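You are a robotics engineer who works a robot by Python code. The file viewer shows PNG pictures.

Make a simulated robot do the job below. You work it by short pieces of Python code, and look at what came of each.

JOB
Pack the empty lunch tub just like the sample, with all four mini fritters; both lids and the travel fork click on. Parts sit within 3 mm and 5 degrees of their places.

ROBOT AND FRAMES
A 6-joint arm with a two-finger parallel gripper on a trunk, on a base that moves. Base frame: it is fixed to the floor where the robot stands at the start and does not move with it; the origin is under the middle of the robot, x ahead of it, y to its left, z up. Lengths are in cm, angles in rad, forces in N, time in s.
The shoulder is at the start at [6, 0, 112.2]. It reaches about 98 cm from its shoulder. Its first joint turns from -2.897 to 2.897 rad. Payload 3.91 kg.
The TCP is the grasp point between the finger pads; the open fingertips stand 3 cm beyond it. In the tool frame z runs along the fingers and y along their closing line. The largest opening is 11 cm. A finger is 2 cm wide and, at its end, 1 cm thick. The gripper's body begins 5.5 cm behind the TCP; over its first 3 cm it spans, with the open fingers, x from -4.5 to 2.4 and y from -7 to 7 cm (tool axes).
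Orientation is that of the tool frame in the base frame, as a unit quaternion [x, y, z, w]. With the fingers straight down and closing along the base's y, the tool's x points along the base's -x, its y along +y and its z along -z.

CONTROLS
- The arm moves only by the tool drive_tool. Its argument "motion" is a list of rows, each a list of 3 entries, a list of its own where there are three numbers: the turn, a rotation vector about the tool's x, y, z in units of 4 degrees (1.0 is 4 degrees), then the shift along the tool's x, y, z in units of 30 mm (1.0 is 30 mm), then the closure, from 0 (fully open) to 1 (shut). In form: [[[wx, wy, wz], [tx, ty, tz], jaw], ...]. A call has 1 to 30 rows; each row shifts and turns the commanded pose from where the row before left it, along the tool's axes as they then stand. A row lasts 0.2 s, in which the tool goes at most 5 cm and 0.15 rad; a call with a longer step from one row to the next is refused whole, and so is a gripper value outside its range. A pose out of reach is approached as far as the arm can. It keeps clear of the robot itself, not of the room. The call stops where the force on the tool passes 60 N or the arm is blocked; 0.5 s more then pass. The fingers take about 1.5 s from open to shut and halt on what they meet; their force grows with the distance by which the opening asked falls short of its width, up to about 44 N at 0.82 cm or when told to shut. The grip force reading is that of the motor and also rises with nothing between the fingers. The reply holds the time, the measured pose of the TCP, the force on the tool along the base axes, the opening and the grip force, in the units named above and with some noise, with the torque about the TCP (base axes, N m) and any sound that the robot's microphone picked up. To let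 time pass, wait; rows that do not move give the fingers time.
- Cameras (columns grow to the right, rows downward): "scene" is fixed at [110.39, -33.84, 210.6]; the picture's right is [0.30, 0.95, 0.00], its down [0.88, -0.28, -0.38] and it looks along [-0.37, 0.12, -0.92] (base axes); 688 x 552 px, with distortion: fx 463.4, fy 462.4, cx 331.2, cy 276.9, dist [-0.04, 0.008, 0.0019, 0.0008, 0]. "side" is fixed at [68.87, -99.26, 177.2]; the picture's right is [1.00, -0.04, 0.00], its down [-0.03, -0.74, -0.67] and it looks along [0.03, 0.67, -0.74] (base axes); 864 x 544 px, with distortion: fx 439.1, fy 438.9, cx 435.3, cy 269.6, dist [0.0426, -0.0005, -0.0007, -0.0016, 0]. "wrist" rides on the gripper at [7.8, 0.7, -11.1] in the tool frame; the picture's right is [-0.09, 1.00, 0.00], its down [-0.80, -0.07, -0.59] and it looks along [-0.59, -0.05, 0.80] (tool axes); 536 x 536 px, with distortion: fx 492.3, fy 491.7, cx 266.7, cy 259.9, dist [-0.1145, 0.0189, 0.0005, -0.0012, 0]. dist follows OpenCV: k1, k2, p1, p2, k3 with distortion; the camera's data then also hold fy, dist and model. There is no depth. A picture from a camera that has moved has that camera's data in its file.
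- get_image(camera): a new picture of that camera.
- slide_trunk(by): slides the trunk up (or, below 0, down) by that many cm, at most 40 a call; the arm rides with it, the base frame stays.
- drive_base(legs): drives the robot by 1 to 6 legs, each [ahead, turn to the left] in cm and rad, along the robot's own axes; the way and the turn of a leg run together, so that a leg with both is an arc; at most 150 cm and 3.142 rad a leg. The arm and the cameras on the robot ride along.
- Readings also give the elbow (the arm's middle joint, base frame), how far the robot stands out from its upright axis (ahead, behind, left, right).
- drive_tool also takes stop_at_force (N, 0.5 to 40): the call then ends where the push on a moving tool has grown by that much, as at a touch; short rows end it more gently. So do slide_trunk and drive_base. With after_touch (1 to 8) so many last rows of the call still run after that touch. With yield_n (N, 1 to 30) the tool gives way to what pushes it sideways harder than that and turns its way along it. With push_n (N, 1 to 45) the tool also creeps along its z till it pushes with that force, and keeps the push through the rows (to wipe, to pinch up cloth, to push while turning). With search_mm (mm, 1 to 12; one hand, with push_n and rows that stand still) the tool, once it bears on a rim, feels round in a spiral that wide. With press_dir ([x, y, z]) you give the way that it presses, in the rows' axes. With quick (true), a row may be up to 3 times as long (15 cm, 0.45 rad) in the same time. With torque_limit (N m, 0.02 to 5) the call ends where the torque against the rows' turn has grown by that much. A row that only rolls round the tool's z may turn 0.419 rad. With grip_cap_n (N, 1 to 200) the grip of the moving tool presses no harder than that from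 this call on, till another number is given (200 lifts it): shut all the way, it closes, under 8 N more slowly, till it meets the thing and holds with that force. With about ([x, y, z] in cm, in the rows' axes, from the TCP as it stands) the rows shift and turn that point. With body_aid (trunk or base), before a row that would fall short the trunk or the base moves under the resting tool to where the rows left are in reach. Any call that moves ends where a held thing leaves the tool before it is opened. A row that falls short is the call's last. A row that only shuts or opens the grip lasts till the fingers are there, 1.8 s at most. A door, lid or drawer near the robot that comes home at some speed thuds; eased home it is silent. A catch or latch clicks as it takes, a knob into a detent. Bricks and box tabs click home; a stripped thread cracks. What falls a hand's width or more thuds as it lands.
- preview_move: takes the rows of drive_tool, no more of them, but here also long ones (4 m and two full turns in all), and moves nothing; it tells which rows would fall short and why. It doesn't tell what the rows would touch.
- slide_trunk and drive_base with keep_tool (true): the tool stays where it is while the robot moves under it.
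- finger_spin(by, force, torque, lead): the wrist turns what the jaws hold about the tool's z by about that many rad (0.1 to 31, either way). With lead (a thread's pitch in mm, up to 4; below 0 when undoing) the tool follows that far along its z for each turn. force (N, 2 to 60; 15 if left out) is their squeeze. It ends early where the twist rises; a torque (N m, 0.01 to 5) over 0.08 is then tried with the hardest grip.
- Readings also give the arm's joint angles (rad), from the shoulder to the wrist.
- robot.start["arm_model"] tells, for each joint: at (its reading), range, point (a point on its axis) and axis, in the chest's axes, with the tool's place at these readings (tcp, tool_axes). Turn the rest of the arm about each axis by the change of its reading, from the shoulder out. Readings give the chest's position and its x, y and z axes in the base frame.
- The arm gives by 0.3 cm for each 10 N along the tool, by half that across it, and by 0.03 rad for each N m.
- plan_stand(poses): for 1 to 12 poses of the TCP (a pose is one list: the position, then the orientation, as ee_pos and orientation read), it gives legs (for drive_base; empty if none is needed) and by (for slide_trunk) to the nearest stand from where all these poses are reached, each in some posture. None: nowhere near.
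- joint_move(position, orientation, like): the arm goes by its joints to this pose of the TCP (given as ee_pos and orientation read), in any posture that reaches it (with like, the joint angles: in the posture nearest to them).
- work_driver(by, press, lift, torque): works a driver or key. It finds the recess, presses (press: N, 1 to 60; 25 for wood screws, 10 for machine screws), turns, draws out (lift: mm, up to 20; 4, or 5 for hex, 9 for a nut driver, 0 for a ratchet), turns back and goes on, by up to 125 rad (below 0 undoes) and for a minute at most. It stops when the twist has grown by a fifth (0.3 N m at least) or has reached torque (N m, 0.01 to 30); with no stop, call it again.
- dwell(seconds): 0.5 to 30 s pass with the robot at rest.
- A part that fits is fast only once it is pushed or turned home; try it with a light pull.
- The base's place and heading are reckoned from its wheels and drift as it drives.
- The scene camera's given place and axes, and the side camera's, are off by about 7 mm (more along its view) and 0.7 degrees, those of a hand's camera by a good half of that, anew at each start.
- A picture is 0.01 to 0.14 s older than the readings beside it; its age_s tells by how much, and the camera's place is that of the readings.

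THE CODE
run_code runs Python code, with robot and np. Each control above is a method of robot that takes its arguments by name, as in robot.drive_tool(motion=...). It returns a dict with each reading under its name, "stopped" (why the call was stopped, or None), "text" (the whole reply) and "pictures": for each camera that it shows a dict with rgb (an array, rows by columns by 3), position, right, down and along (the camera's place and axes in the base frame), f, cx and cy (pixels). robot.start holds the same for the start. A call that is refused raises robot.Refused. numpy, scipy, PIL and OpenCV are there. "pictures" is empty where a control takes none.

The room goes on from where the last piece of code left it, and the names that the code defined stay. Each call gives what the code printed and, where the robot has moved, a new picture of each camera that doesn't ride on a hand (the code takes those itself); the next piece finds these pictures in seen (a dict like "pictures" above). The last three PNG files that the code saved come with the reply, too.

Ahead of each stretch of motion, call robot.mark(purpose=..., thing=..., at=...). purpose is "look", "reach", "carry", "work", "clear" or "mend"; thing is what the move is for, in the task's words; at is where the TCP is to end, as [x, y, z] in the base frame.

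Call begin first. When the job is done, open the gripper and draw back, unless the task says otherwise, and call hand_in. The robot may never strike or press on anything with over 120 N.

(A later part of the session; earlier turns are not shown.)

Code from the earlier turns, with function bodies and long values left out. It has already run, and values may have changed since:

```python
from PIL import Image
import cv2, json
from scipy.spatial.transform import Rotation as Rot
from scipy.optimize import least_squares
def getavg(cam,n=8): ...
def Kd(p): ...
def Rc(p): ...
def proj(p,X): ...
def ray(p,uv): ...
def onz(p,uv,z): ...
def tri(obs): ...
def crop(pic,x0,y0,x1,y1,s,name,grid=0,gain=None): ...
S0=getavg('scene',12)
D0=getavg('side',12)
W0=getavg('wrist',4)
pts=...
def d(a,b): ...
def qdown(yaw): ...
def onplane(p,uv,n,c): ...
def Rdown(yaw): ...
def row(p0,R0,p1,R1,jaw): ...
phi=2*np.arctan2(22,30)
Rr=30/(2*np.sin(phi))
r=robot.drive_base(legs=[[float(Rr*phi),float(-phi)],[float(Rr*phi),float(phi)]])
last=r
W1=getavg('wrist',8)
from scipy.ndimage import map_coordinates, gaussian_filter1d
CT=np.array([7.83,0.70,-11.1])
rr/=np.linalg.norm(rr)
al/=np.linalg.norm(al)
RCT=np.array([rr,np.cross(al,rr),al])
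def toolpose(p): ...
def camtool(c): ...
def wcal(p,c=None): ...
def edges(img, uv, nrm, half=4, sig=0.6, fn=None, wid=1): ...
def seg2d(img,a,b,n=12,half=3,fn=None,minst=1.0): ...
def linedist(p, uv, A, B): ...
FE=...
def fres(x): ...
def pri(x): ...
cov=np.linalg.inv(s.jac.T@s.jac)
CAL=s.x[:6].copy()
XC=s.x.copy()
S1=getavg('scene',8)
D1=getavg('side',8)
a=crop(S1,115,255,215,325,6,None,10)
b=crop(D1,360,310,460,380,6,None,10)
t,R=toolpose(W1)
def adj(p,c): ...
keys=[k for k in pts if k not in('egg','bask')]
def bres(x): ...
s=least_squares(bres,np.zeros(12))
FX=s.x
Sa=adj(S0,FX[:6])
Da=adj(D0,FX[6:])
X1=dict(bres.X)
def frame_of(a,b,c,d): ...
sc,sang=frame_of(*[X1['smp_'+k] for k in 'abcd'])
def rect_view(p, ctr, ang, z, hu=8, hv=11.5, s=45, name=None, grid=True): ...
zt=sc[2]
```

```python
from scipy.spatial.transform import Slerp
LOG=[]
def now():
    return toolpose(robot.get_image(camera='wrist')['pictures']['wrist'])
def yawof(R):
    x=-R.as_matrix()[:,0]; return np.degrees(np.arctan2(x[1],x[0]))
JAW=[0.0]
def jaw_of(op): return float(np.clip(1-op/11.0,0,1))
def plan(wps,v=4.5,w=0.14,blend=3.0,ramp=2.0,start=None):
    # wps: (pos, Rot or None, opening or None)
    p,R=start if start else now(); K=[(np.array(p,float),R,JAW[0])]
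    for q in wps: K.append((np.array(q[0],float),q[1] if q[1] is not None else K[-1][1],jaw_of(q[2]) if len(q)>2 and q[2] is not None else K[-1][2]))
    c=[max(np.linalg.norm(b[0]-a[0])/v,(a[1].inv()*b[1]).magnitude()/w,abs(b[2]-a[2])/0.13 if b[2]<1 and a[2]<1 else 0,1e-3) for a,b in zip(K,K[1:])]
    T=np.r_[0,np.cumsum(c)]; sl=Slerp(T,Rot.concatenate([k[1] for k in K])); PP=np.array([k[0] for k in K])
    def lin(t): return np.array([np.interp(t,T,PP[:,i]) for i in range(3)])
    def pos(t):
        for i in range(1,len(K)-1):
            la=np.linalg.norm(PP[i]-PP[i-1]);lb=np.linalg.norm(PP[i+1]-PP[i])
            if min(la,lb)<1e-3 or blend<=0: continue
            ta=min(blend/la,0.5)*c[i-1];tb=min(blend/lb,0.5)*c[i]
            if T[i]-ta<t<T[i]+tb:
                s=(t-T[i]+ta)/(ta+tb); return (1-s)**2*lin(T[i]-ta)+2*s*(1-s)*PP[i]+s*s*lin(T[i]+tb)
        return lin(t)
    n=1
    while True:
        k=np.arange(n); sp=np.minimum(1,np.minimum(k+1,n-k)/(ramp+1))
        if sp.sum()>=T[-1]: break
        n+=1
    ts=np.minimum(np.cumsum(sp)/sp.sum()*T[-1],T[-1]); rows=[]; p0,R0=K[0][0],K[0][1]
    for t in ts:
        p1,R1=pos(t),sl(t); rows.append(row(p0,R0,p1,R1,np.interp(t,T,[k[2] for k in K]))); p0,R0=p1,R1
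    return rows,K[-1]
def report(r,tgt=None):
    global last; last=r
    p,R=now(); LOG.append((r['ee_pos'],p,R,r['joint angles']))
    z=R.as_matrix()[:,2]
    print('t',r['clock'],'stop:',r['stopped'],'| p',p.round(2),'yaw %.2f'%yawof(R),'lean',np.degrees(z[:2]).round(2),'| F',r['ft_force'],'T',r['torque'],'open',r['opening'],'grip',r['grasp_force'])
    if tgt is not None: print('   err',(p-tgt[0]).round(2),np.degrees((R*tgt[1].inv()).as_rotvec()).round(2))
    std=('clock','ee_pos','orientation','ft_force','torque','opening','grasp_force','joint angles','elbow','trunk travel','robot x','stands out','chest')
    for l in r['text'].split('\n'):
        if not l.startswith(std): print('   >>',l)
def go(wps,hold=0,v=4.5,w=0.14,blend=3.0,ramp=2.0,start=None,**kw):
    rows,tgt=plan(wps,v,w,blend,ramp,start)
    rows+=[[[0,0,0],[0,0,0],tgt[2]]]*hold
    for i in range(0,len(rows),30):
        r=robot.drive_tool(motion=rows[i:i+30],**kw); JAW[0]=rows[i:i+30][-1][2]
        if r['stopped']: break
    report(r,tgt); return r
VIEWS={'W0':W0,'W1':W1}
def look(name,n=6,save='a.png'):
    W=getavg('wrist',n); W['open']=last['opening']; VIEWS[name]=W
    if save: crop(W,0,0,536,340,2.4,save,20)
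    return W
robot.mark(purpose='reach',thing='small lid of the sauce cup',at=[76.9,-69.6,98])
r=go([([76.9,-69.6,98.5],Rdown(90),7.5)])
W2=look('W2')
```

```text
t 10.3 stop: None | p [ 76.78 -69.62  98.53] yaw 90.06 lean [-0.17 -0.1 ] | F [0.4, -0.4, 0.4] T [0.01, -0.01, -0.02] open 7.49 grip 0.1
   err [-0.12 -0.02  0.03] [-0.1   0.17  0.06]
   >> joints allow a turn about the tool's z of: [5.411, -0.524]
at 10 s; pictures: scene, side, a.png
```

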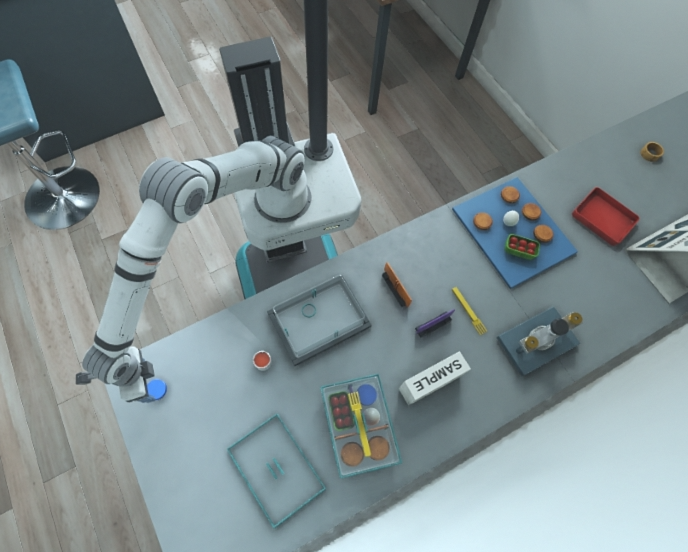

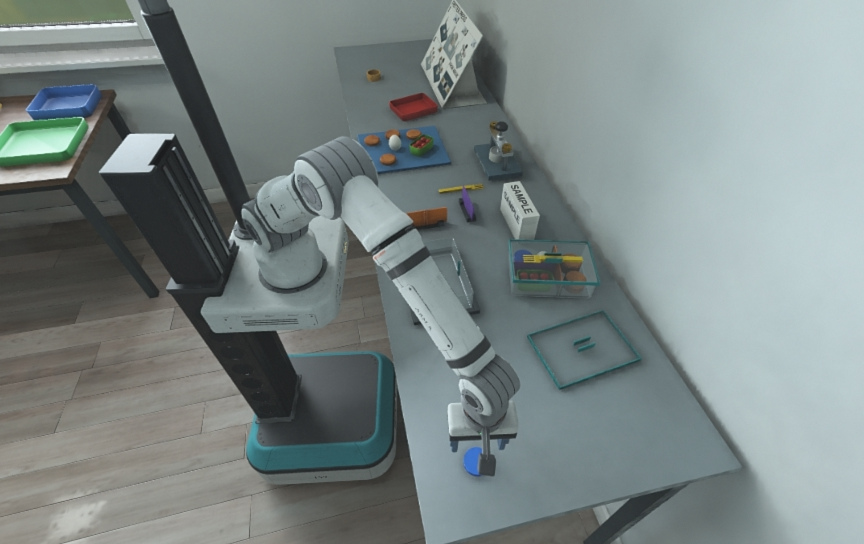

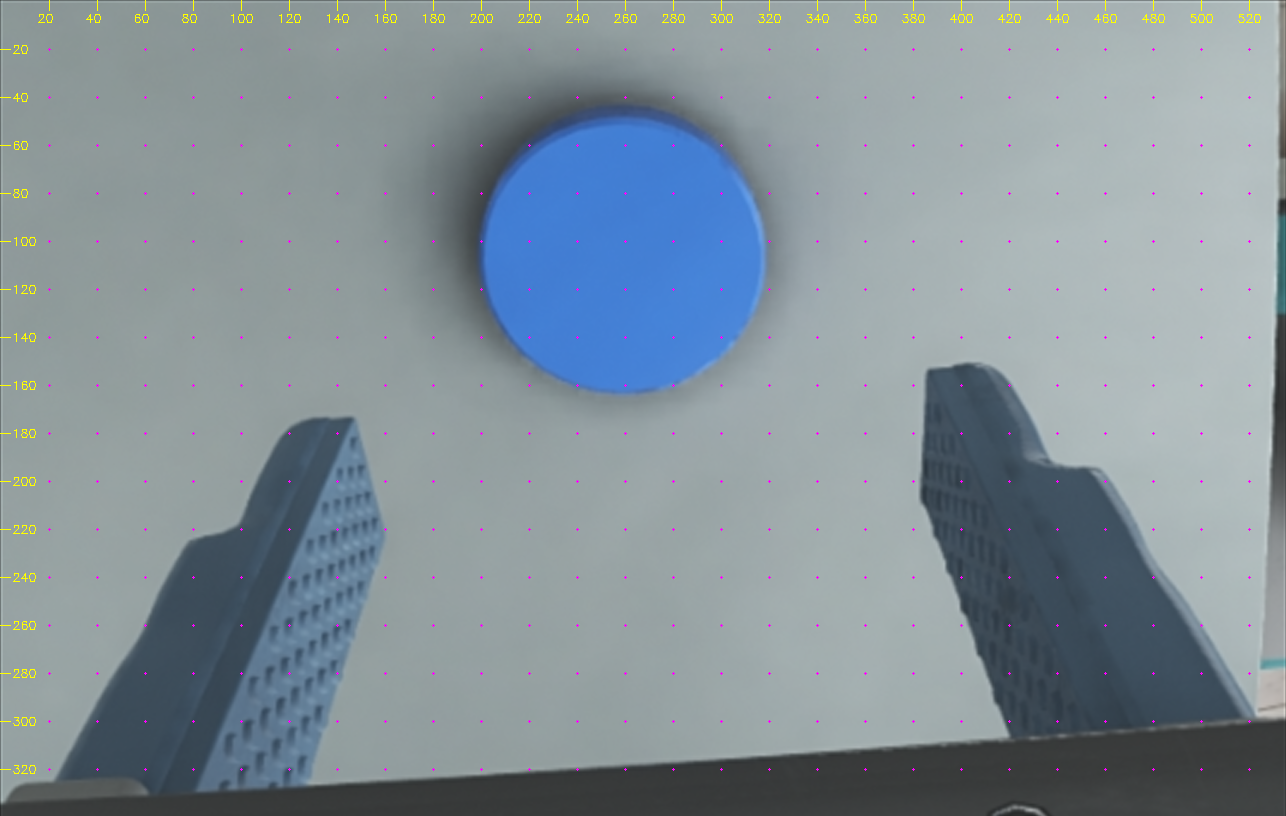

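```python
def circ3(c,r,angs):
    a=np.radians(np.array(angs,float)); return np.array(c,float)+np.c_[r*np.cos(a),r*np.sin(a),0*a]
def curve_edges(p,X,X2,half=4,fn=None,minst=2,sig=0.6,wid=1):
    uv=proj(p,X); t=proj(p,X2)-uv; t/=np.linalg.norm(t,axis=1)[:,None]; n=np.c_[-t[:,1],t[:,0]]
    e,s=edges(p['rgb'],uv,n,half,sig,fn,wid); H,Wd=p['rgb'].shape[:2]
    return e[(s>minst)&(e[:,0]>2)&(e[:,1]>2)&(e[:,0]<Wd-3)&(e[:,1]<H-3)]
def circ_edges(p,c,r,angs,half=4,fn=None,minst=2,**k):
    angs=np.array(angs,float); return curve_edges(p,circ3(c,r,angs),circ3(c,r,angs+1),half,fn,minst,**k)   # normal points outward (seen from above)
def circ_res(p,uv,c,r):
    X=onz(p,uv,c[2]); return (np.linalg.norm(X[:,:2]-np.array(c)[:2],axis=1)-r)*p['f']/np.linalg.norm(np.array(c)-p['position'])
def overlay(p,curves,box,s,name='a.png',pts2=(),gain=None):
    x0,y0,x1,y1=box; o=crop(p,x0,y0,x1,y1,s,None,gain=gain)
    for X in curves:
        uv=(proj(p,X)-[x0-0.5,y0-0.5])*s-0.5; cv2.polylines(o,[np.round(uv*16).astype(np.int32)],False,(255,0,0),1,cv2.LINE_AA,4)
    for E in pts2:
        for e in E: cv2.circle(o,tuple(int(v) for v in np.round((np.array(e)-[x0-0.5,y0-0.5])*s-0.5)),1,(255,255,0),-1)
    if name: Image.fromarray(o).save(name)
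    return o
def finger_edges(W,op,kinds=('near','tip','end')):
    q=camtool(CAL); q['rgb']=W['rgb']; w=XC[6]; out=[]
    for s_ in(-1,1):
        y=s_*op/2
        for k,A,B,n in(('near',[w,y,2.6],[w,y,-2.5],12),('tip',[.75,y,3],[-.75,y,3],12),('end',[w,y+s_*.08,3],[w,y+s_*.28,3],4),('far',[-w,y,2.6],[-w,y,-1],12)):
            if k not in kinds: continue
            A=np.array(A);B=np.array(B);X=A+np.linspace(0,1,n)[:,None]*(B-A)
            out.append((k,s_,op,curve_edges(q,X,X+(B-A)*.01,2.5)))
    return out
FE2=finger_edges(W2,7.5,('near','tip','end','far')); FEo=FE; FE=FE2; print([round(float(np.mean(r))*0.3*np.sqrt(len(r)/2),2) for r in fres(XC)]); FE=FEo+FE2[:3]+FE2[4:7]
c,e=tri([(wcal(W1),np.array([126,190.5])),(wcal(W2),np.array([259.3,105.5]))]); print(c,e)
x=np.r_[c,2.55,0.6]
for it in range(2):
    E1=circ_edges(wcal(W1),x[:3],x[3],np.arange(-60,50,5),4,fn=[1,0,-1]); E2=circ_edges(wcal(W2),x[:3],x[3],np.arange(5,176,5),4,fn=[1,0,-1])
    cb=x[:3]-[0,0,x[4]]
    E1b=circ_edges(wcal(W1),cb,x[3],np.arange(70,220,5),3,fn=[1,0,-1]); E2b=circ_edges(wcal(W2),cb,x[3],np.arange(200,340,5),3,fn=[1,0,-1])
    f=lambda x:np.r_[circ_res(wcal(W1),E1,x[:3],x[3]),circ_res(wcal(W2),E2,x[:3],x[3]),circ_res(wcal(W1),E1b,x[:3]-[0,0,x[4]],x[3]),circ_res(wcal(W2),E2b,x[:3]-[0,0,x[4]],x[3])]
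    s=least_squares(f,x,loss='soft_l1'); x=s.x; print(x.round(3),len(E1),len(E2),np.std(s.fun))
BL=x.copy(); A360=np.arange(0,361,5)
cv=[circ3(x[:3],x[3],A360),circ3(x[:3]-[0,0,x[4]],x[3],A360)]
Image.fromarray(np.hstack([overlay(wcal(W1),cv,(86,150,166,230),8,None,[E1,E1b]),overlay(wcal(W2),cv,(180,25,340,185),4,None,[E2,E2b])])).save('a.png')
q=camtool(CAL)
print(onplane(q,[(386,153),(415,158),(436,191),(457,195),(480,234),(521,297)],[1,0,0],0.96).round(2))
print(onplane(q,[(147,173),(119,180),(100,218),(78,225),(59,262),(23,323)],[1,0,0],0.96).round(2))
```

```text
[np.float64(1.11), np.float64(0.91), np.float64(-0.42), np.float64(0.97), np.float64(-0.71), np.float64(-0.67), np.float64(0.47), np.float64(-0.37)]
[ 77.18659631 -69.92901886  88.4653782 ] [1.687090854051777, 3.334380706123228]
[ 77.127 -69.921  88.792   2.557   0.816] 22 35 1.0160152320233795
[ 77.1   -69.898  88.767   2.574   0.651] 22 35 1.051243054065528
[[ 0.96  3.78  2.98]
 [ 0.96  4.57  2.49]
 [ 0.96  4.62  0.4 ]
 [ 0.96  5.11  0.11]
 [ 0.96  5.07 -1.76]
 [ 0.96  5.11 -4.02]]
[[ 0.96 -3.79  2.98]
 [ 0.96 -4.64  2.66]
 [ 0.96 -4.62  0.38]
 [ 0.96 -5.18  0.11]
 [ 0.96 -5.14 -1.6 ]
 [ 0.96 -5.21 -3.76]]
at 10 s; pictures: a.png
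```

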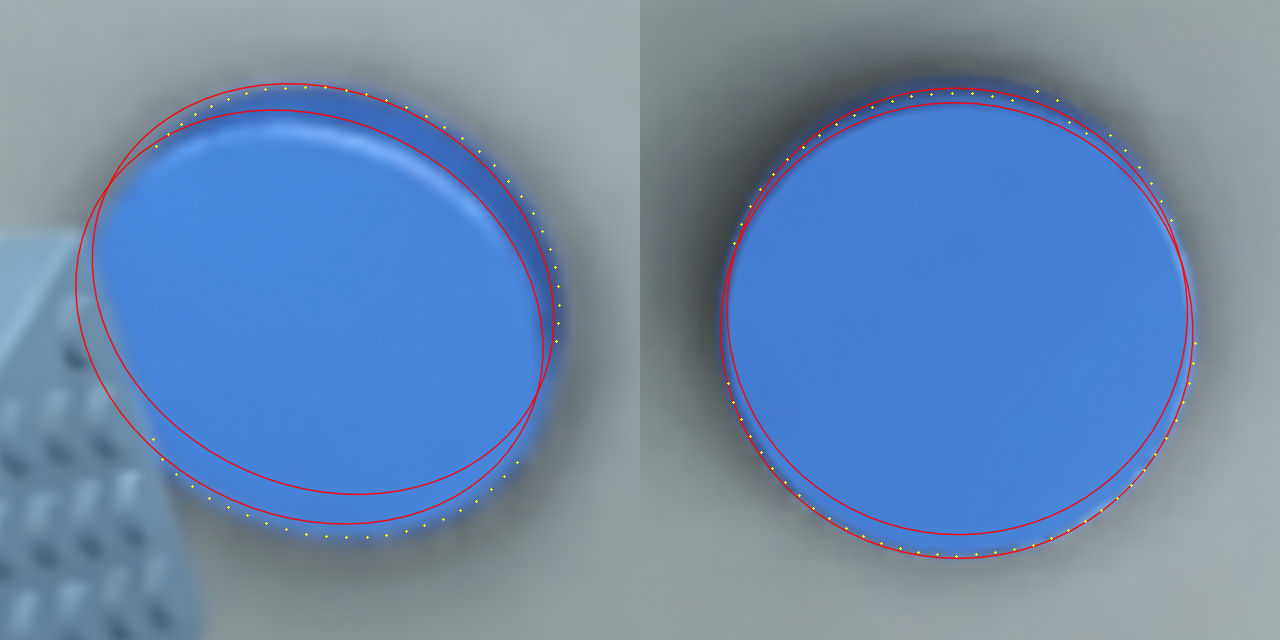

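```python
PAR={'cal':XC.copy(),'blue':np.r_[BL[:4],0.9]}; TERMS={}
TERMS['fing']=lambda P,V:np.r_[np.concatenate(fres(P['cal'])),pri(P['cal'])]
class VC(dict):
    def __init__(s,c): s.c=c
    def __missing__(s,k): s[k]=wcal(VIEWS[k],s.c); return s[k]
def solve(free,terms,verbose=True):
    global CAL,XC
    sz=[len(PAR[k]) for k in free]; ix=np.r_[0,np.cumsum(sz)]
    def un(x):
        P=dict(PAR)
        for k,a,b in zip(free,ix,ix[1:]): P[k]=x[a:b]
        return P
    def f(x):
        P=un(x);V=VC(P['cal'][:6]); return np.concatenate([np.atleast_1d(TERMS[t](P,V)) for t in terms])
    s=least_squares(f,np.concatenate([PAR[k] for k in free]),loss='soft_l1',x_scale='jac')
    PAR.update({k:v.copy() for k,v in un(s.x).items()}); XC=PAR['cal'];CAL=XC[:6]
    if verbose:
        sd=np.sqrt(np.diag(np.linalg.pinv(s.jac.T@s.jac))); V=VC(CAL)
        np.set_printoptions(suppress=True,linewidth=200)
        for k,a,b in zip(free,ix,ix[1:]): print(k,PAR[k].round(4 if k=='cal' else 3),'+-',sd[a:b].round(3))
        print({t:round(float(np.sqrt(np.mean(np.square(TERMS[t](PAR,V))))),2) for t in terms})
def wt(E,sig=0.4,neff=5): return 1/sig/np.sqrt(max(len(E)/neff,1))
def cyl_term(name,key,view,far,near,fn=None,half=3,minst=2):
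    x=PAR[key];p=wcal(VIEWS[view])
    Ea=circ_edges(p,x[:3],x[3],far,half,fn=fn,minst=minst); Eb=circ_edges(p,x[:3]-[0,0,x[4]],x[3],near,half,fn=fn,minst=minst) if len(near) else []
    w=wt(list(Ea)+list(Eb))
    TERMS[name]=lambda P,V:w*np.r_[circ_res(V[view],Ea,P[key][:3],P[key][3]),circ_res(V[view],Eb,P[key][:3]-[0,0,P[key][4]],P[key][3]) if len(Eb) else []]
    return [Ea,Eb]
for it in range(2):
    e1=cyl_term('b1','blue','W1',np.arange(-60,50,5),np.arange(70,220,5),[.6,.4,-1]); e2=cyl_term('b2','blue','W2',np.arange(-10,190,5),np.arange(210,330,5),[.6,.4,-1])
    solve(['cal','blue'],['fing','b1','b2'])
x=PAR['blue'];cv=[circ3(x[:3],x[3],A360),circ3(x[:3]-[0,0,x[4]],x[3],A360)]
Image.fromarray(np.hstack([overlay(wcal(W1),cv,(86,150,166,230),8,None,e1),overlay(wcal(W2),cv,(180,25,340,185),4,None,e2)])).save('a.png')
print(LOG[-1][0]-LOG[-1][1])
```

```text
cal [-0.0378  0.2862 -0.2224 -0.0015  0.0014 -0.0036  0.9779  0.0957] +- [0.016 0.021 0.046 0.001 0.001 0.    0.004 0.015]
blue [ 77.087 -70.006  88.769   2.613   0.819] +- [0.013 0.02  0.085 0.021 0.121]
{'fing': 0.9, 'b1': 0.32, 'b2': 0.56}
cal [-0.0338  0.287  -0.2207 -0.0016  0.0016 -0.0036  0.9778  0.0952] +- [0.016 0.02  0.047 0.001 0.001 0.    0.004 0.015]
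blue [ 77.089 -70.018  88.784   2.613   0.854] +- [0.013 0.019 0.084 0.021 0.12 ]
{'fing': 0.9, 'b1': 0.35, 'b2': 0.48}
[ 0.30036581 -0.06156566 -0.09455018]
at 10 s; pictures: a.png
```

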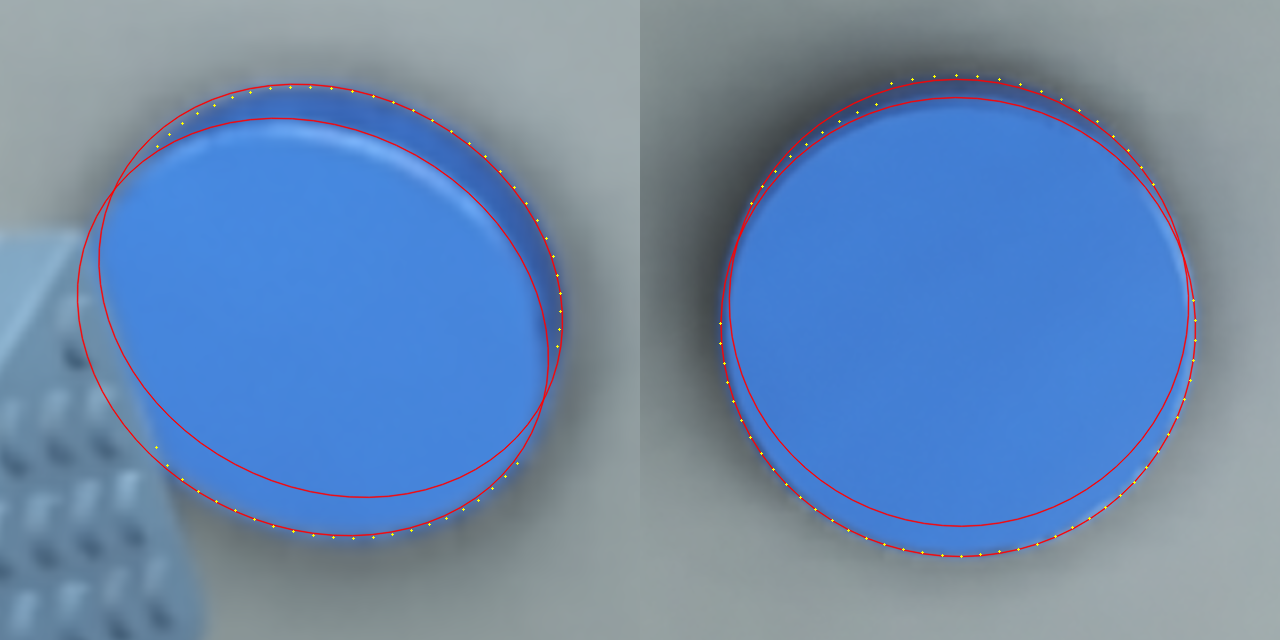

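```python
def pri(x): return np.r_[x[:2]/0.3,x[2]/0.6,x[3:6]/np.radians(0.35),(x[6]-1)/0.04,(x[7]-0.05)/0.1]
solve(['cal','blue'],['fing','b1','b2'])
for i in range(4):
    r=robot.dwell(seconds=0.5); p,R=now(); print(r['clock'],r['ee_pos'],p.round(3),round(yawof(R),2),r['ft_force'],r['joint angles'],r['opening'])
```

```text
cal [-0.0354  0.2922 -0.2503 -0.0016  0.0015 -0.0036  0.9789  0.1046] +- [0.016 0.02  0.046 0.001 0.001 0.    0.004 0.014]
blue [ 77.089 -70.023  88.784   2.617   0.849] +- [0.013 0.019 0.085 0.021 0.12 ]
{'fing': 0.84, 'b1': 0.35, 'b2': 0.48}
10.8 [77.06, -69.69, 98.44] [ 76.75  -69.624  98.538] 89.99 [-0.1, 0.2, 0.8] [0.834, 0.75, 0.0, 1.485, -0.002, 0.906, -2.409] 7.49
11.3 [77.06, -69.68, 98.45] [ 76.751 -69.615  98.548] 89.98 [-0.2, -0.7, 0.4] [0.834, 0.75, 0.0, 1.485, -0.002, 0.906, -2.409] 7.49
11.8 [77.06, -69.68, 98.45] [ 76.751 -69.615  98.548] 89.98 [0.1, 0.0, 0.0] [0.834, 0.75, 0.0, 1.485, -0.002, 0.906, -2.409] 7.49
12.3 [77.06, -69.68, 98.44] [ 76.751 -69.615  98.538] 89.98 [-0.5, -0.5, -0.1] [0.834, 0.75, 0.0, 1.485, -0.002, 0.906, -2.409] 7.49
at 12 s; pictures: scene, side
```

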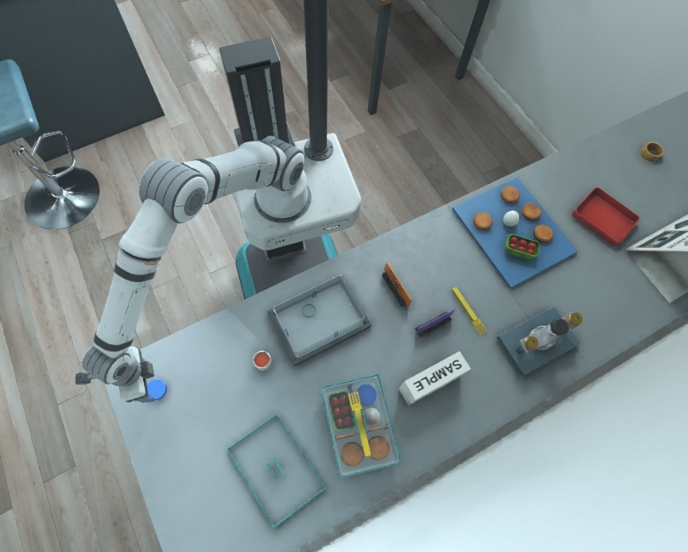

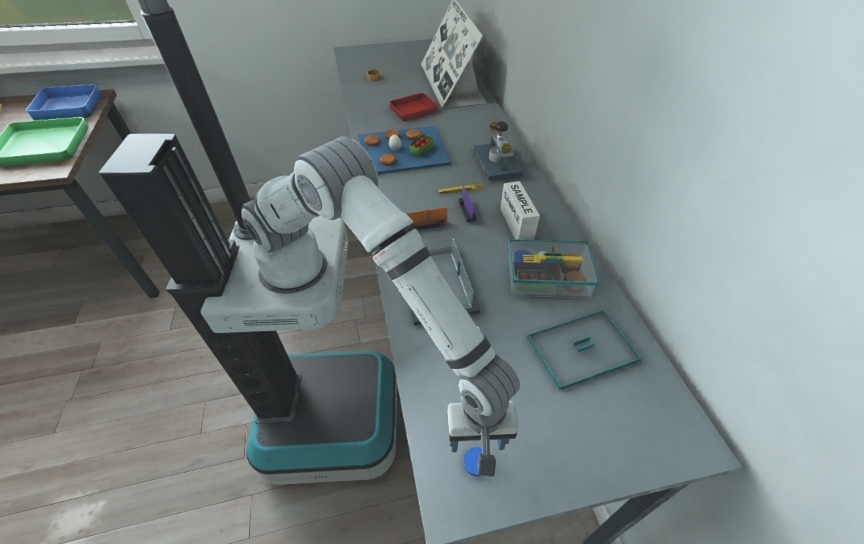

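```python
AM=robot.start['arm_model']
def fk(q):
    p=np.array(AM['tcp'],float); R=Rot.from_matrix(np.array(AM['tool_axes']).T)
    for i in range(6,-1,-1):
        ax=np.array(AM['axis'][i],float)
        if np.linalg.norm(ax)<.5: continue
        r_=Rot.from_rotvec(ax/np.linalg.norm(ax)*(q[i]-AM['at'][i])); o=np.array(AM['point'][i]); p=o+r_.apply(p-o); R=r_*R
    return p,R
RB=Rot.from_euler('z',-0.0057); PB=toolpose(W1)[0]-RB.apply(AM['tcp'])
def fkw(q): p,R=fk(q); return PB+RB.apply(p),RB*R
print(fkw(r['joint angles'])[0])
robot.mark(purpose='reach',thing='small lid of the sauce cup',at=[77.1,-70.0,91.2])
r=go([([77.1,-70.02,93],Rdown(90),6.6)],v=2.5,ramp=1)
W3=look('W3',save=None)
e3=cyl_term('b3','blue','W3',np.arange(20,160,5),np.arange(205,335,5),[.6,.4,-1],half=6)
solve(['cal','blue'],['fing','b1','b2','b3'])
x=PAR['blue'];cv=[circ3(x[:3],x[3],A360),circ3(x[:3]-[0,0,x[4]],x[3],A360)]
overlay(wcal(W3),cv,(120,40,420,280),4,'a.png',e3)
print(fkw(r['joint angles'])[0],r['ee_pos'])
```

```text
[ 76.95059139 -69.60513528  98.56846843]
t 13.9 stop: None | p [ 77.22 -69.95  92.91] yaw 90.02 lean [0.1  0.02] | F [-0.9, 0.6, -0.8] T [-0.01, -0.01, 0.04] open 6.51 grip 0.1
   err [ 0.12  0.07 -0.09] [ 0.02 -0.1   0.02]
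   >> joints allow a turn about the tool's z of: [5.411, -0.524]
cal [-0.0115  0.2191 -0.1943  0.0025  0.003  -0.0036  0.9761  0.0898] +- [0.016 0.016 0.045 0.001 0.001 0.    0.004 0.014]
blue [ 77.133 -70.005  89.046   2.553   1.019] +- [0.011 0.02  0.057 0.018 0.095]
{'fing': 0.85, 'b1': 0.3, 'b2': 0.91, 'b3': 0.66}
[ 77.30933803 -70.07543256  93.03528743] [77.38, -70.15, 92.99]
at 14 s; pictures: scene, side, a.png
```

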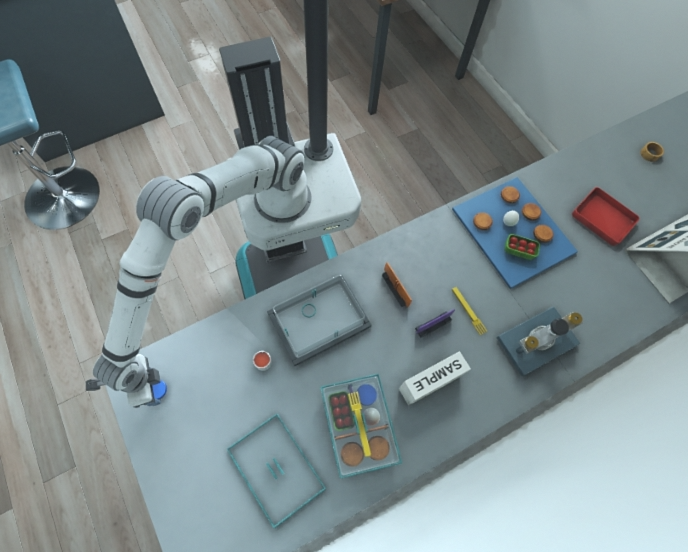

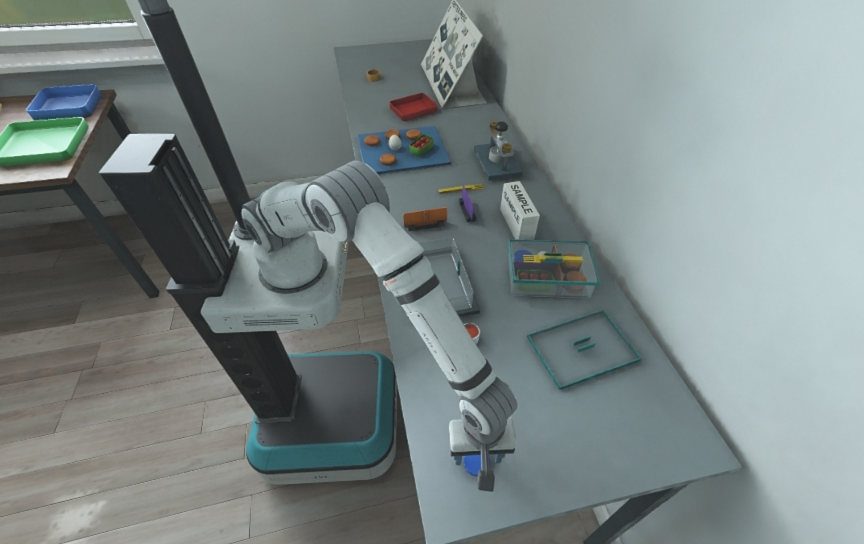

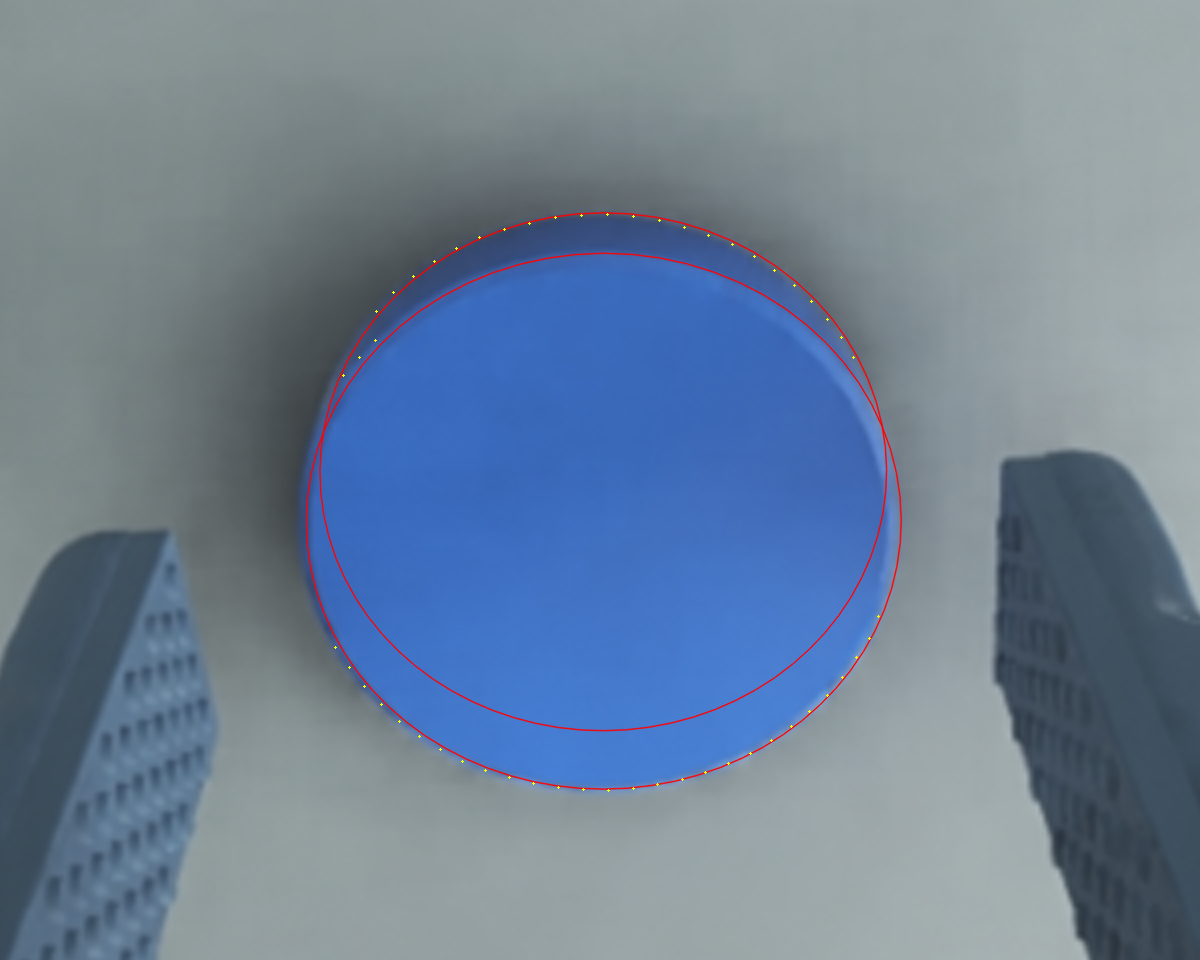

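```python
print(last['text'])
VIEWS['W1']['q']=[0.826,0.155,0.0,1.934,-0.002,1.052,-0.824]; VIEWS['W2']['q']=LOG[0][3]; VIEWS['W3']['q']=LOG[1][3]
campose=toolpose
def toolpose(p):
    if 'pose' in p: return p['pose']
    return campose(p)
for k in('W1','W2','W3'): VIEWS[k]['pose']=fkw(VIEWS[k]['q'])
def now():
    p,R=fkw(last['joint angles']); return p+[0,0,6.3-last['trunk travel left (down, up)'][1]],R
def look(name,n=6,save='a.png'):
    W=getavg('wrist',n); W['open']=last['opening']; W['q']=last['joint angles']; W['pose']=now(); VIEWS[name]=W
    if save: crop(W,0,0,536,340,2.4,save,20)
    return W
def report(r,tgt=None):
    global last; last=r
    p,R=now(); pc,Rc_=campose(robot.get_image(camera='wrist')['pictures']['wrist']); LOG.append((r['ee_pos'],pc,Rc_,r['joint angles'],p,R,r['chest position'],r['chest axes']))
    z=R.as_matrix()[:,2]
    print('t',r['clock'],'stop:',r['stopped'],'| p',p.round(2),'yaw %.2f'%yawof(R),'lean',np.degrees(z[:2]).round(2),'| F',r['ft_force'],'T',r['torque'],'open',r['opening'],'grip',r['grasp_force'])
    print('   ',('err %s %s'%((p-tgt[0]).round(2),np.degrees((R*tgt[1].inv()).as_rotvec()).round(2))) if tgt is not None else '','ee-fk',(r['ee_pos']-p).round(2),'cam-fk',(pc-p).round(2),np.degrees((Rc_*R.inv()).as_rotvec()).round(2),'trunk',r['trunk travel left (down, up)'][1])
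    std=('clock','ee_pos','orientation','ft_force','torque:','opening','grasp_force','joint angles','elbow','trunk travel','robot x','stands out','chest','joints allow')
    for l in r['text'].split('\n'):
        if not l.startswith(std): print('   >>',l)
FE+=[f for f in finger_edges(W3,6.51)]
for it in range(2):
    e2=cyl_term('b2','blue','W2',np.arange(-10,190,5),np.arange(210,280,5),[.6,.4,-1])
    e3=cyl_term('b3','blue','W3',np.arange(-10,190,5),np.arange(205,310,5),[.6,.4,-1],half=4)
    solve(['cal','blue'],['fing','b1','b2','b3'])
```

```text
clock: 13.9
ee_pos: [77.38, -70.15, 92.99]
orientation: [0.707, -0.707, 0.002, -0.001]
ft_force: [-0.9, 0.6, -0.8]
torque: [-0.01, -0.01, 0.04]
opening: 6.51
grasp_force: 0.1
joint angles: [0.836, 0.843, 0.0, 1.478, 0.003, 0.817, -2.414]
elbow: [57.57, -48.03, 136.15]
joints allow a turn about the tool's z of: [5.411, -0.524]
trunk travel left (down, up): [-54.7, 6.3]
robot x, y, heading: [30.23, -24.22, -0.007]
stands out: [53.4, 26.0, 26.3, 56.4]
chest position: [29.97, -23.83, 112.24]
chest axes: [[1.0, -0.0053, -0.0002], [0.0053, 1.0, 0.0], [0.0002, 0.0, 1.0]]
cal [-0.0464  0.1899 -0.0144  0.0025  0.0007 -0.0035  0.966   0.0293] +- [0.014 0.015 0.034 0.001 0.001 0.    0.004 0.01 ]
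blue [ 77.232 -69.995  88.938   2.55    1.039] +- [0.009 0.017 0.051 0.015 0.083]
{'fing': 1.21, 'b1': 0.22, 'b2': 0.58, 'b3': 0.91}
cal [-0.0433  0.1799 -0.0074  0.0031  0.0009 -0.0035  0.9656  0.0275] +- [0.015 0.015 0.034 0.001 0.001 0.    0.004 0.01 ]
blue [ 77.254 -70.003  88.92    2.566   0.998] +- [0.009 0.017 0.052 0.016 0.085]
{'fing': 1.21, 'b1': 0.25, 'b2': 0.39, 'b3': 0.34}
at 14 s; pictures: none, as the robot has not moved
```

```python
def grip(cap,n=1):
    r=robot.drive_tool(motion=[[[0,0,0],[0,0,0],1.0]]*n,grip_cap_n=cap); JAW[0]=1.0; report(r); return r
r=go([([77.25,-70.0,91.15],Rdown(90))],v=0.8,ramp=1,stop_at_force=6)
if not r['stopped']: r=grip(30)
W4=look('W4')
```

```text
t 15.2 stop: None | p [ 77.21 -69.97  91.12] yaw 89.96 lean [ 0.18 -0.03] | F [-0.6, 0.5, 0.4] T [0.02, 0.02, 0.01] open 6.51 grip 0.0
    err [-0.04  0.03 -0.03] [-0.03 -0.18 -0.04] ee-fk [ 0.05 -0.09 -0.11] cam-fk [ 0.03  0.1  -0.05] [ 0.03  0.05 -0.  ] trunk 6.3
t 16.2 stop: None | p [ 77.29 -69.94  91.11] yaw 89.97 lean [-0.1  0.1] | F [-0.3, 0.6, -0.2] T [-0.03, 0.01, 0.0] open 5.11 grip 27.4
     ee-fk [ 0.01 -0.12 -0.14] cam-fk [ 0.06  0.04 -0.08] [-0.07  0.12  0.02] trunk 6.3
   >> mean force: [-0.17, 0.28, 0.07]
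at 16 s; pictures: scene, side, a.png
```

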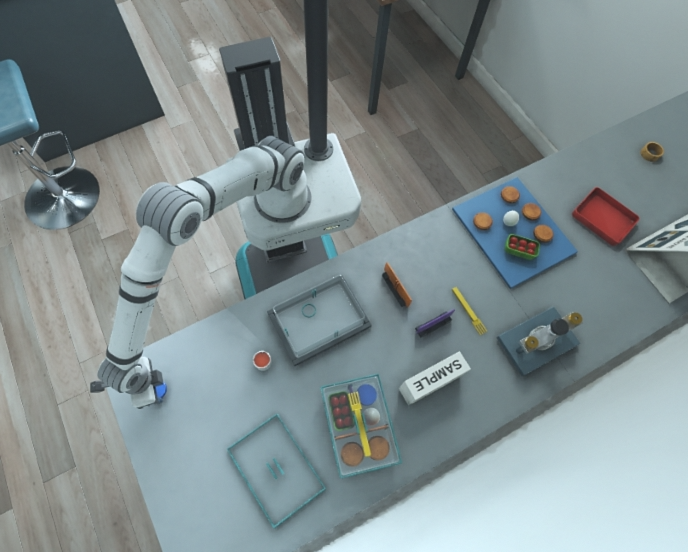

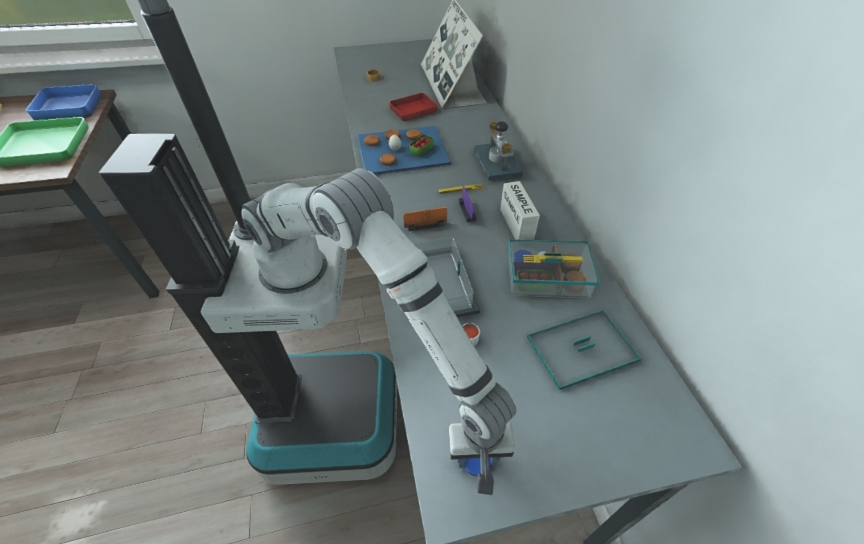

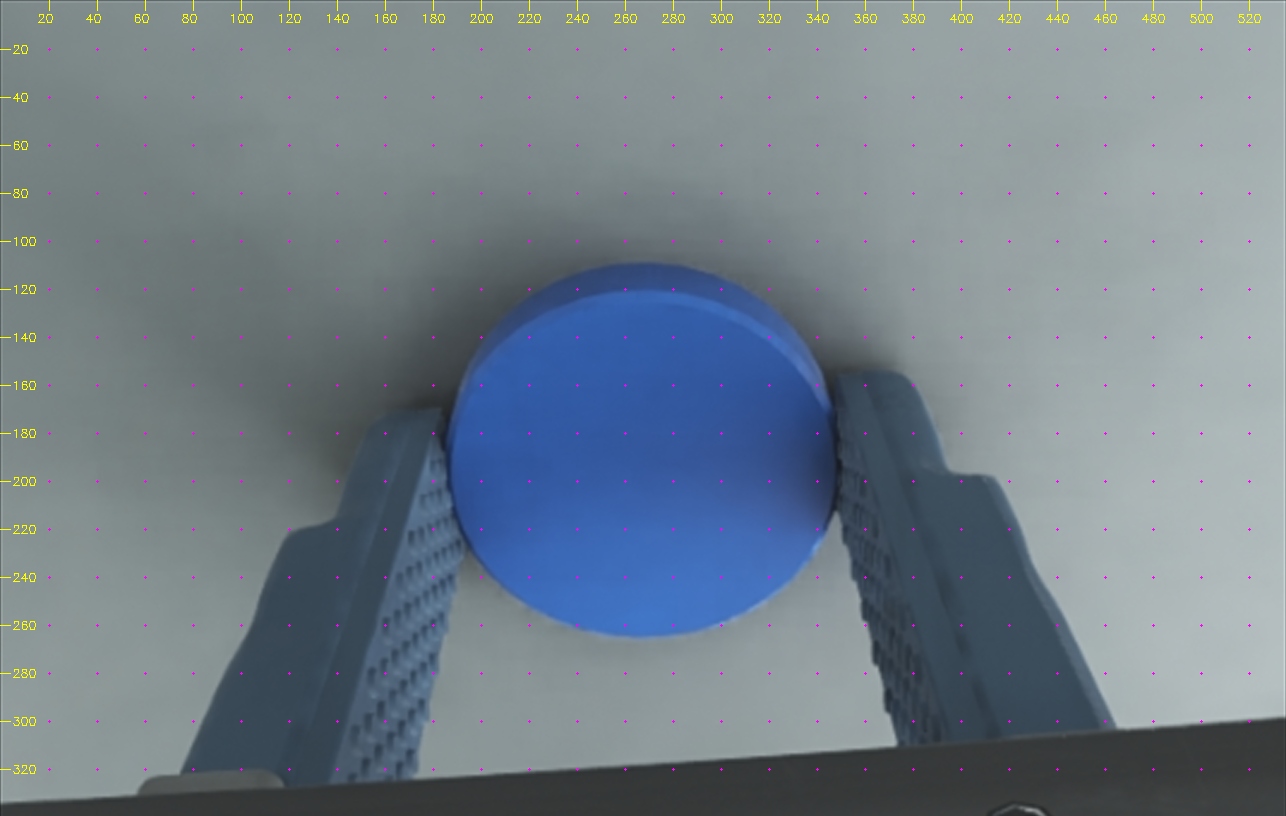

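```python
robot.mark(purpose='carry',thing='small lid of the sauce cup',at=[78.6,-41.6,94.0])
r=go([([77.3,-69.5,100],None),([78.4,-46.3,100.3],Rdown(-22))],blend=5)
W5=look('W5')
```

```text
t 20.2 stop: None | p [ 78.17 -46.27 100.31] yaw -21.83 lean [0.2  0.18] | F [0.0, 0.1, 0.2] T [0.01, 0.03, -0.01] open 5.08 grip 26.0
    err [-0.23  0.03  0.01] [ 0.18 -0.2   0.17] ee-fk [ 0.08 -0.09  0.1 ] cam-fk [ 0.01 -0.05  0.08] [-0.01  0.01  0.01] trunk 6.3
at 20 s; pictures: scene, side, a.png
```

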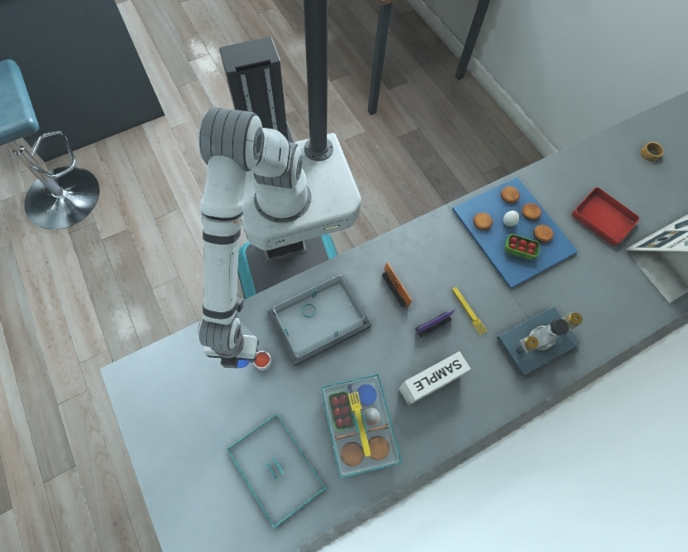

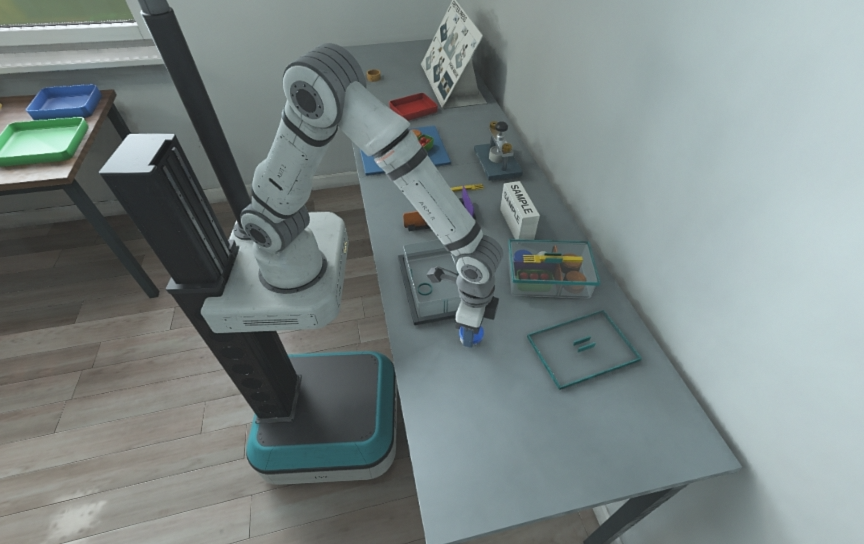

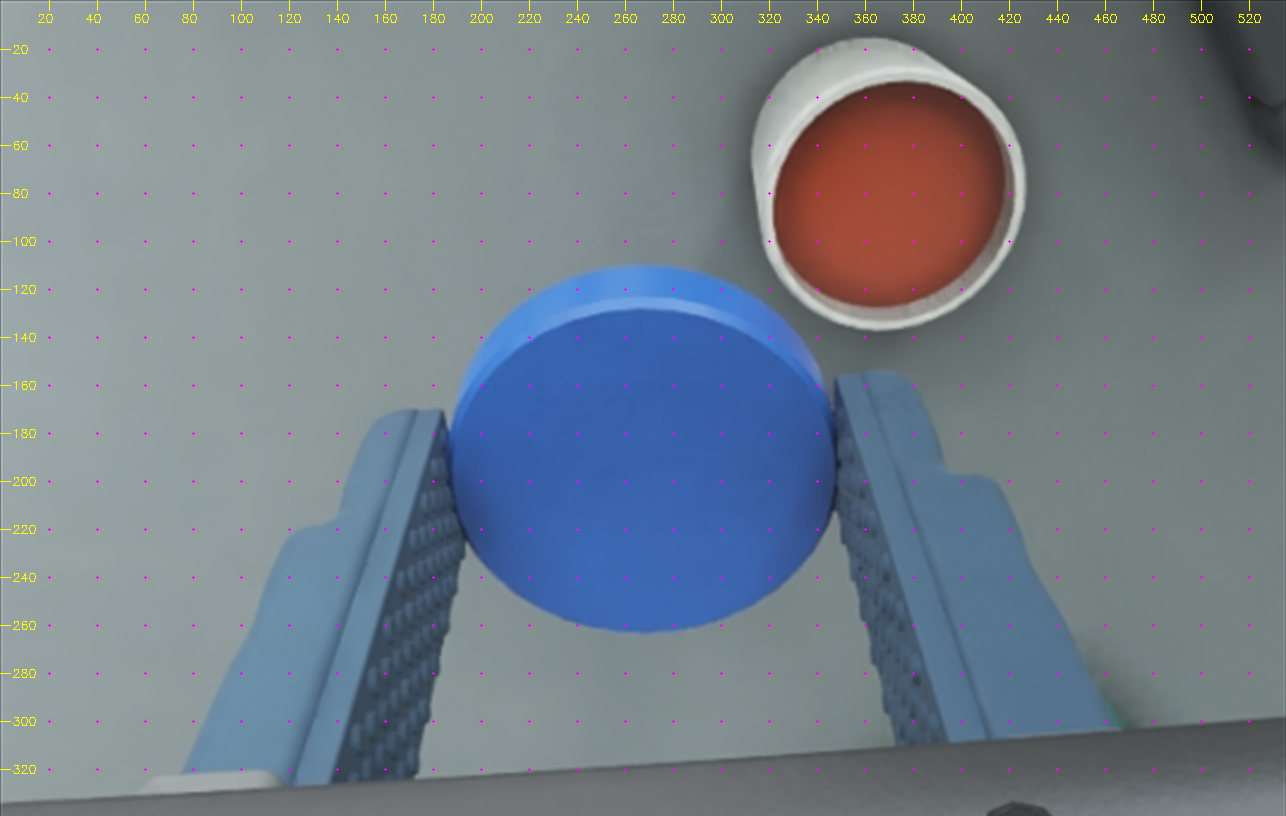

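```python
ZT=87.93
def lid_in_hand(W,x0=[0,0,0,0],fix=None,show=None):
    # level frame at the TCP: z up; returns top centre (tool x,y,z) and tilt about tool y
    q=camtool(CAL); q['rgb']=W['rgb']; x=np.array([0,0,2.2,0,2.57,1.0]) if fix is None else fix.copy()
    def cv(x,angs,dz,dr=0):
        a=np.radians(np.array(angs,float)); return x[:3]+Rot.from_euler('y',x[3],degrees=True).apply(np.c_[(x[4]+dr)*np.cos(a),(x[4]+dr)*np.sin(a),0*a+dz])
    def res(x,E,dz):
        Rr=Rot.from_euler('y',x[3],degrees=True); n=Rr.apply([0,0,1]); c=x[:3]+n*dz
        return (np.linalg.norm(onplane(q,E,n,n@c)-c,axis=1)-x[4])*30
    af=np.arange(110,251,5.);an=np.arange(-60,61,5.)
    for it in range(2):
        Ef=curve_edges(q,cv(x,af,0),cv(x,af+1,0),4,minst=1); En=curve_edges(q,cv(x,an,x[5]),cv(x,an+1,x[5]),4,minst=1)
        pr=(lambda x:[(x[4]-2.57)/.01,x[3]/.05,(x[5]-1)/.1]) if fix is None else (lambda x:[(x[4]-fix[4])/.001,(x[5]-fix[5])/.001,(x[2]-fix[2])/.05])
        s=least_squares(lambda x:np.r_[res(x,Ef,0),res(x,En,x[5]),pr(x)],x,loss='soft_l1'); x=s.x
    if show: overlay(q,[cv(x,A360,0),cv(x,A360,x[5])],(170,90,370,280),5,show,[Ef,En])
    return x,np.std(s.fun)
L4=lid_in_hand(W4); print(L4); L5=lid_in_hand(W5,fix=L4[0],show='b.png'); print(L5)
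p=wcal(W5); c=onz(p,[372,82],91.4)[0]; x=np.r_[c,2.3,2.3]
for it in range(3):
    Ea=circ_edges(p,x[:3],x[3],np.arange(-65,105,5),4); Eb=circ_edges(p,[x[0],x[1],ZT],x[4],np.arange(135,265,5),5,fn=[1,1,1] if False else None)
    Ei=circ_edges(p,x[:3],x[3]-0.2,np.arange(130,270,5),4,fn=[-.5,1,1])
    s=least_squares(lambda x:np.r_[circ_res(p,Ea,x[:3],x[3]),circ_res(p,Eb,[x[0],x[1],ZT],x[4]),circ_res(p,Ei,x[:3],x[3]-0.2),(x[3]-x[4])/0.1],x,loss='soft_l1'); x=s.x; print(x.round(3),np.std(s.fun),len(Ea),len(Eb),len(Ei))
CUP=x.copy()
overlay(p,[circ3(x[:3],x[3],A360),circ3(x[:3],x[3]-.2,A360),circ3([x[0],x[1],ZT],x[4],A360)],(295,0,445,150),7,'a.png',[Ea,Eb,Ei])
overlay(wcal(W1),[circ3(x[:3],x[3],A360),circ3([x[0],x[1],ZT],x[4],A360)],(405,140,505,240),7,'c.png');
```

```text
(array([ 0.07664157, -0.01062362,  2.19648247,  0.00037523,  2.56988044,  0.95934901]), np.float64(0.40730187844302257))
(array([ 0.03995707, -0.00245449,  2.19861511,  3.13054148,  2.56987585,  0.95934826]), np.float64(0.1391396615754234))
[ 78.417 -41.705  92.093   2.199   2.051] 1.1804419114383702 34 23 27
[ 78.712 -41.675  91.348   2.274   2.158] 0.19675851217224763 34 26 28
[ 78.721 -41.674  91.323   2.276   2.165] 0.1941247904755332 34 26 28
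at 20 s; pictures: b.png, a.png, c.png
```

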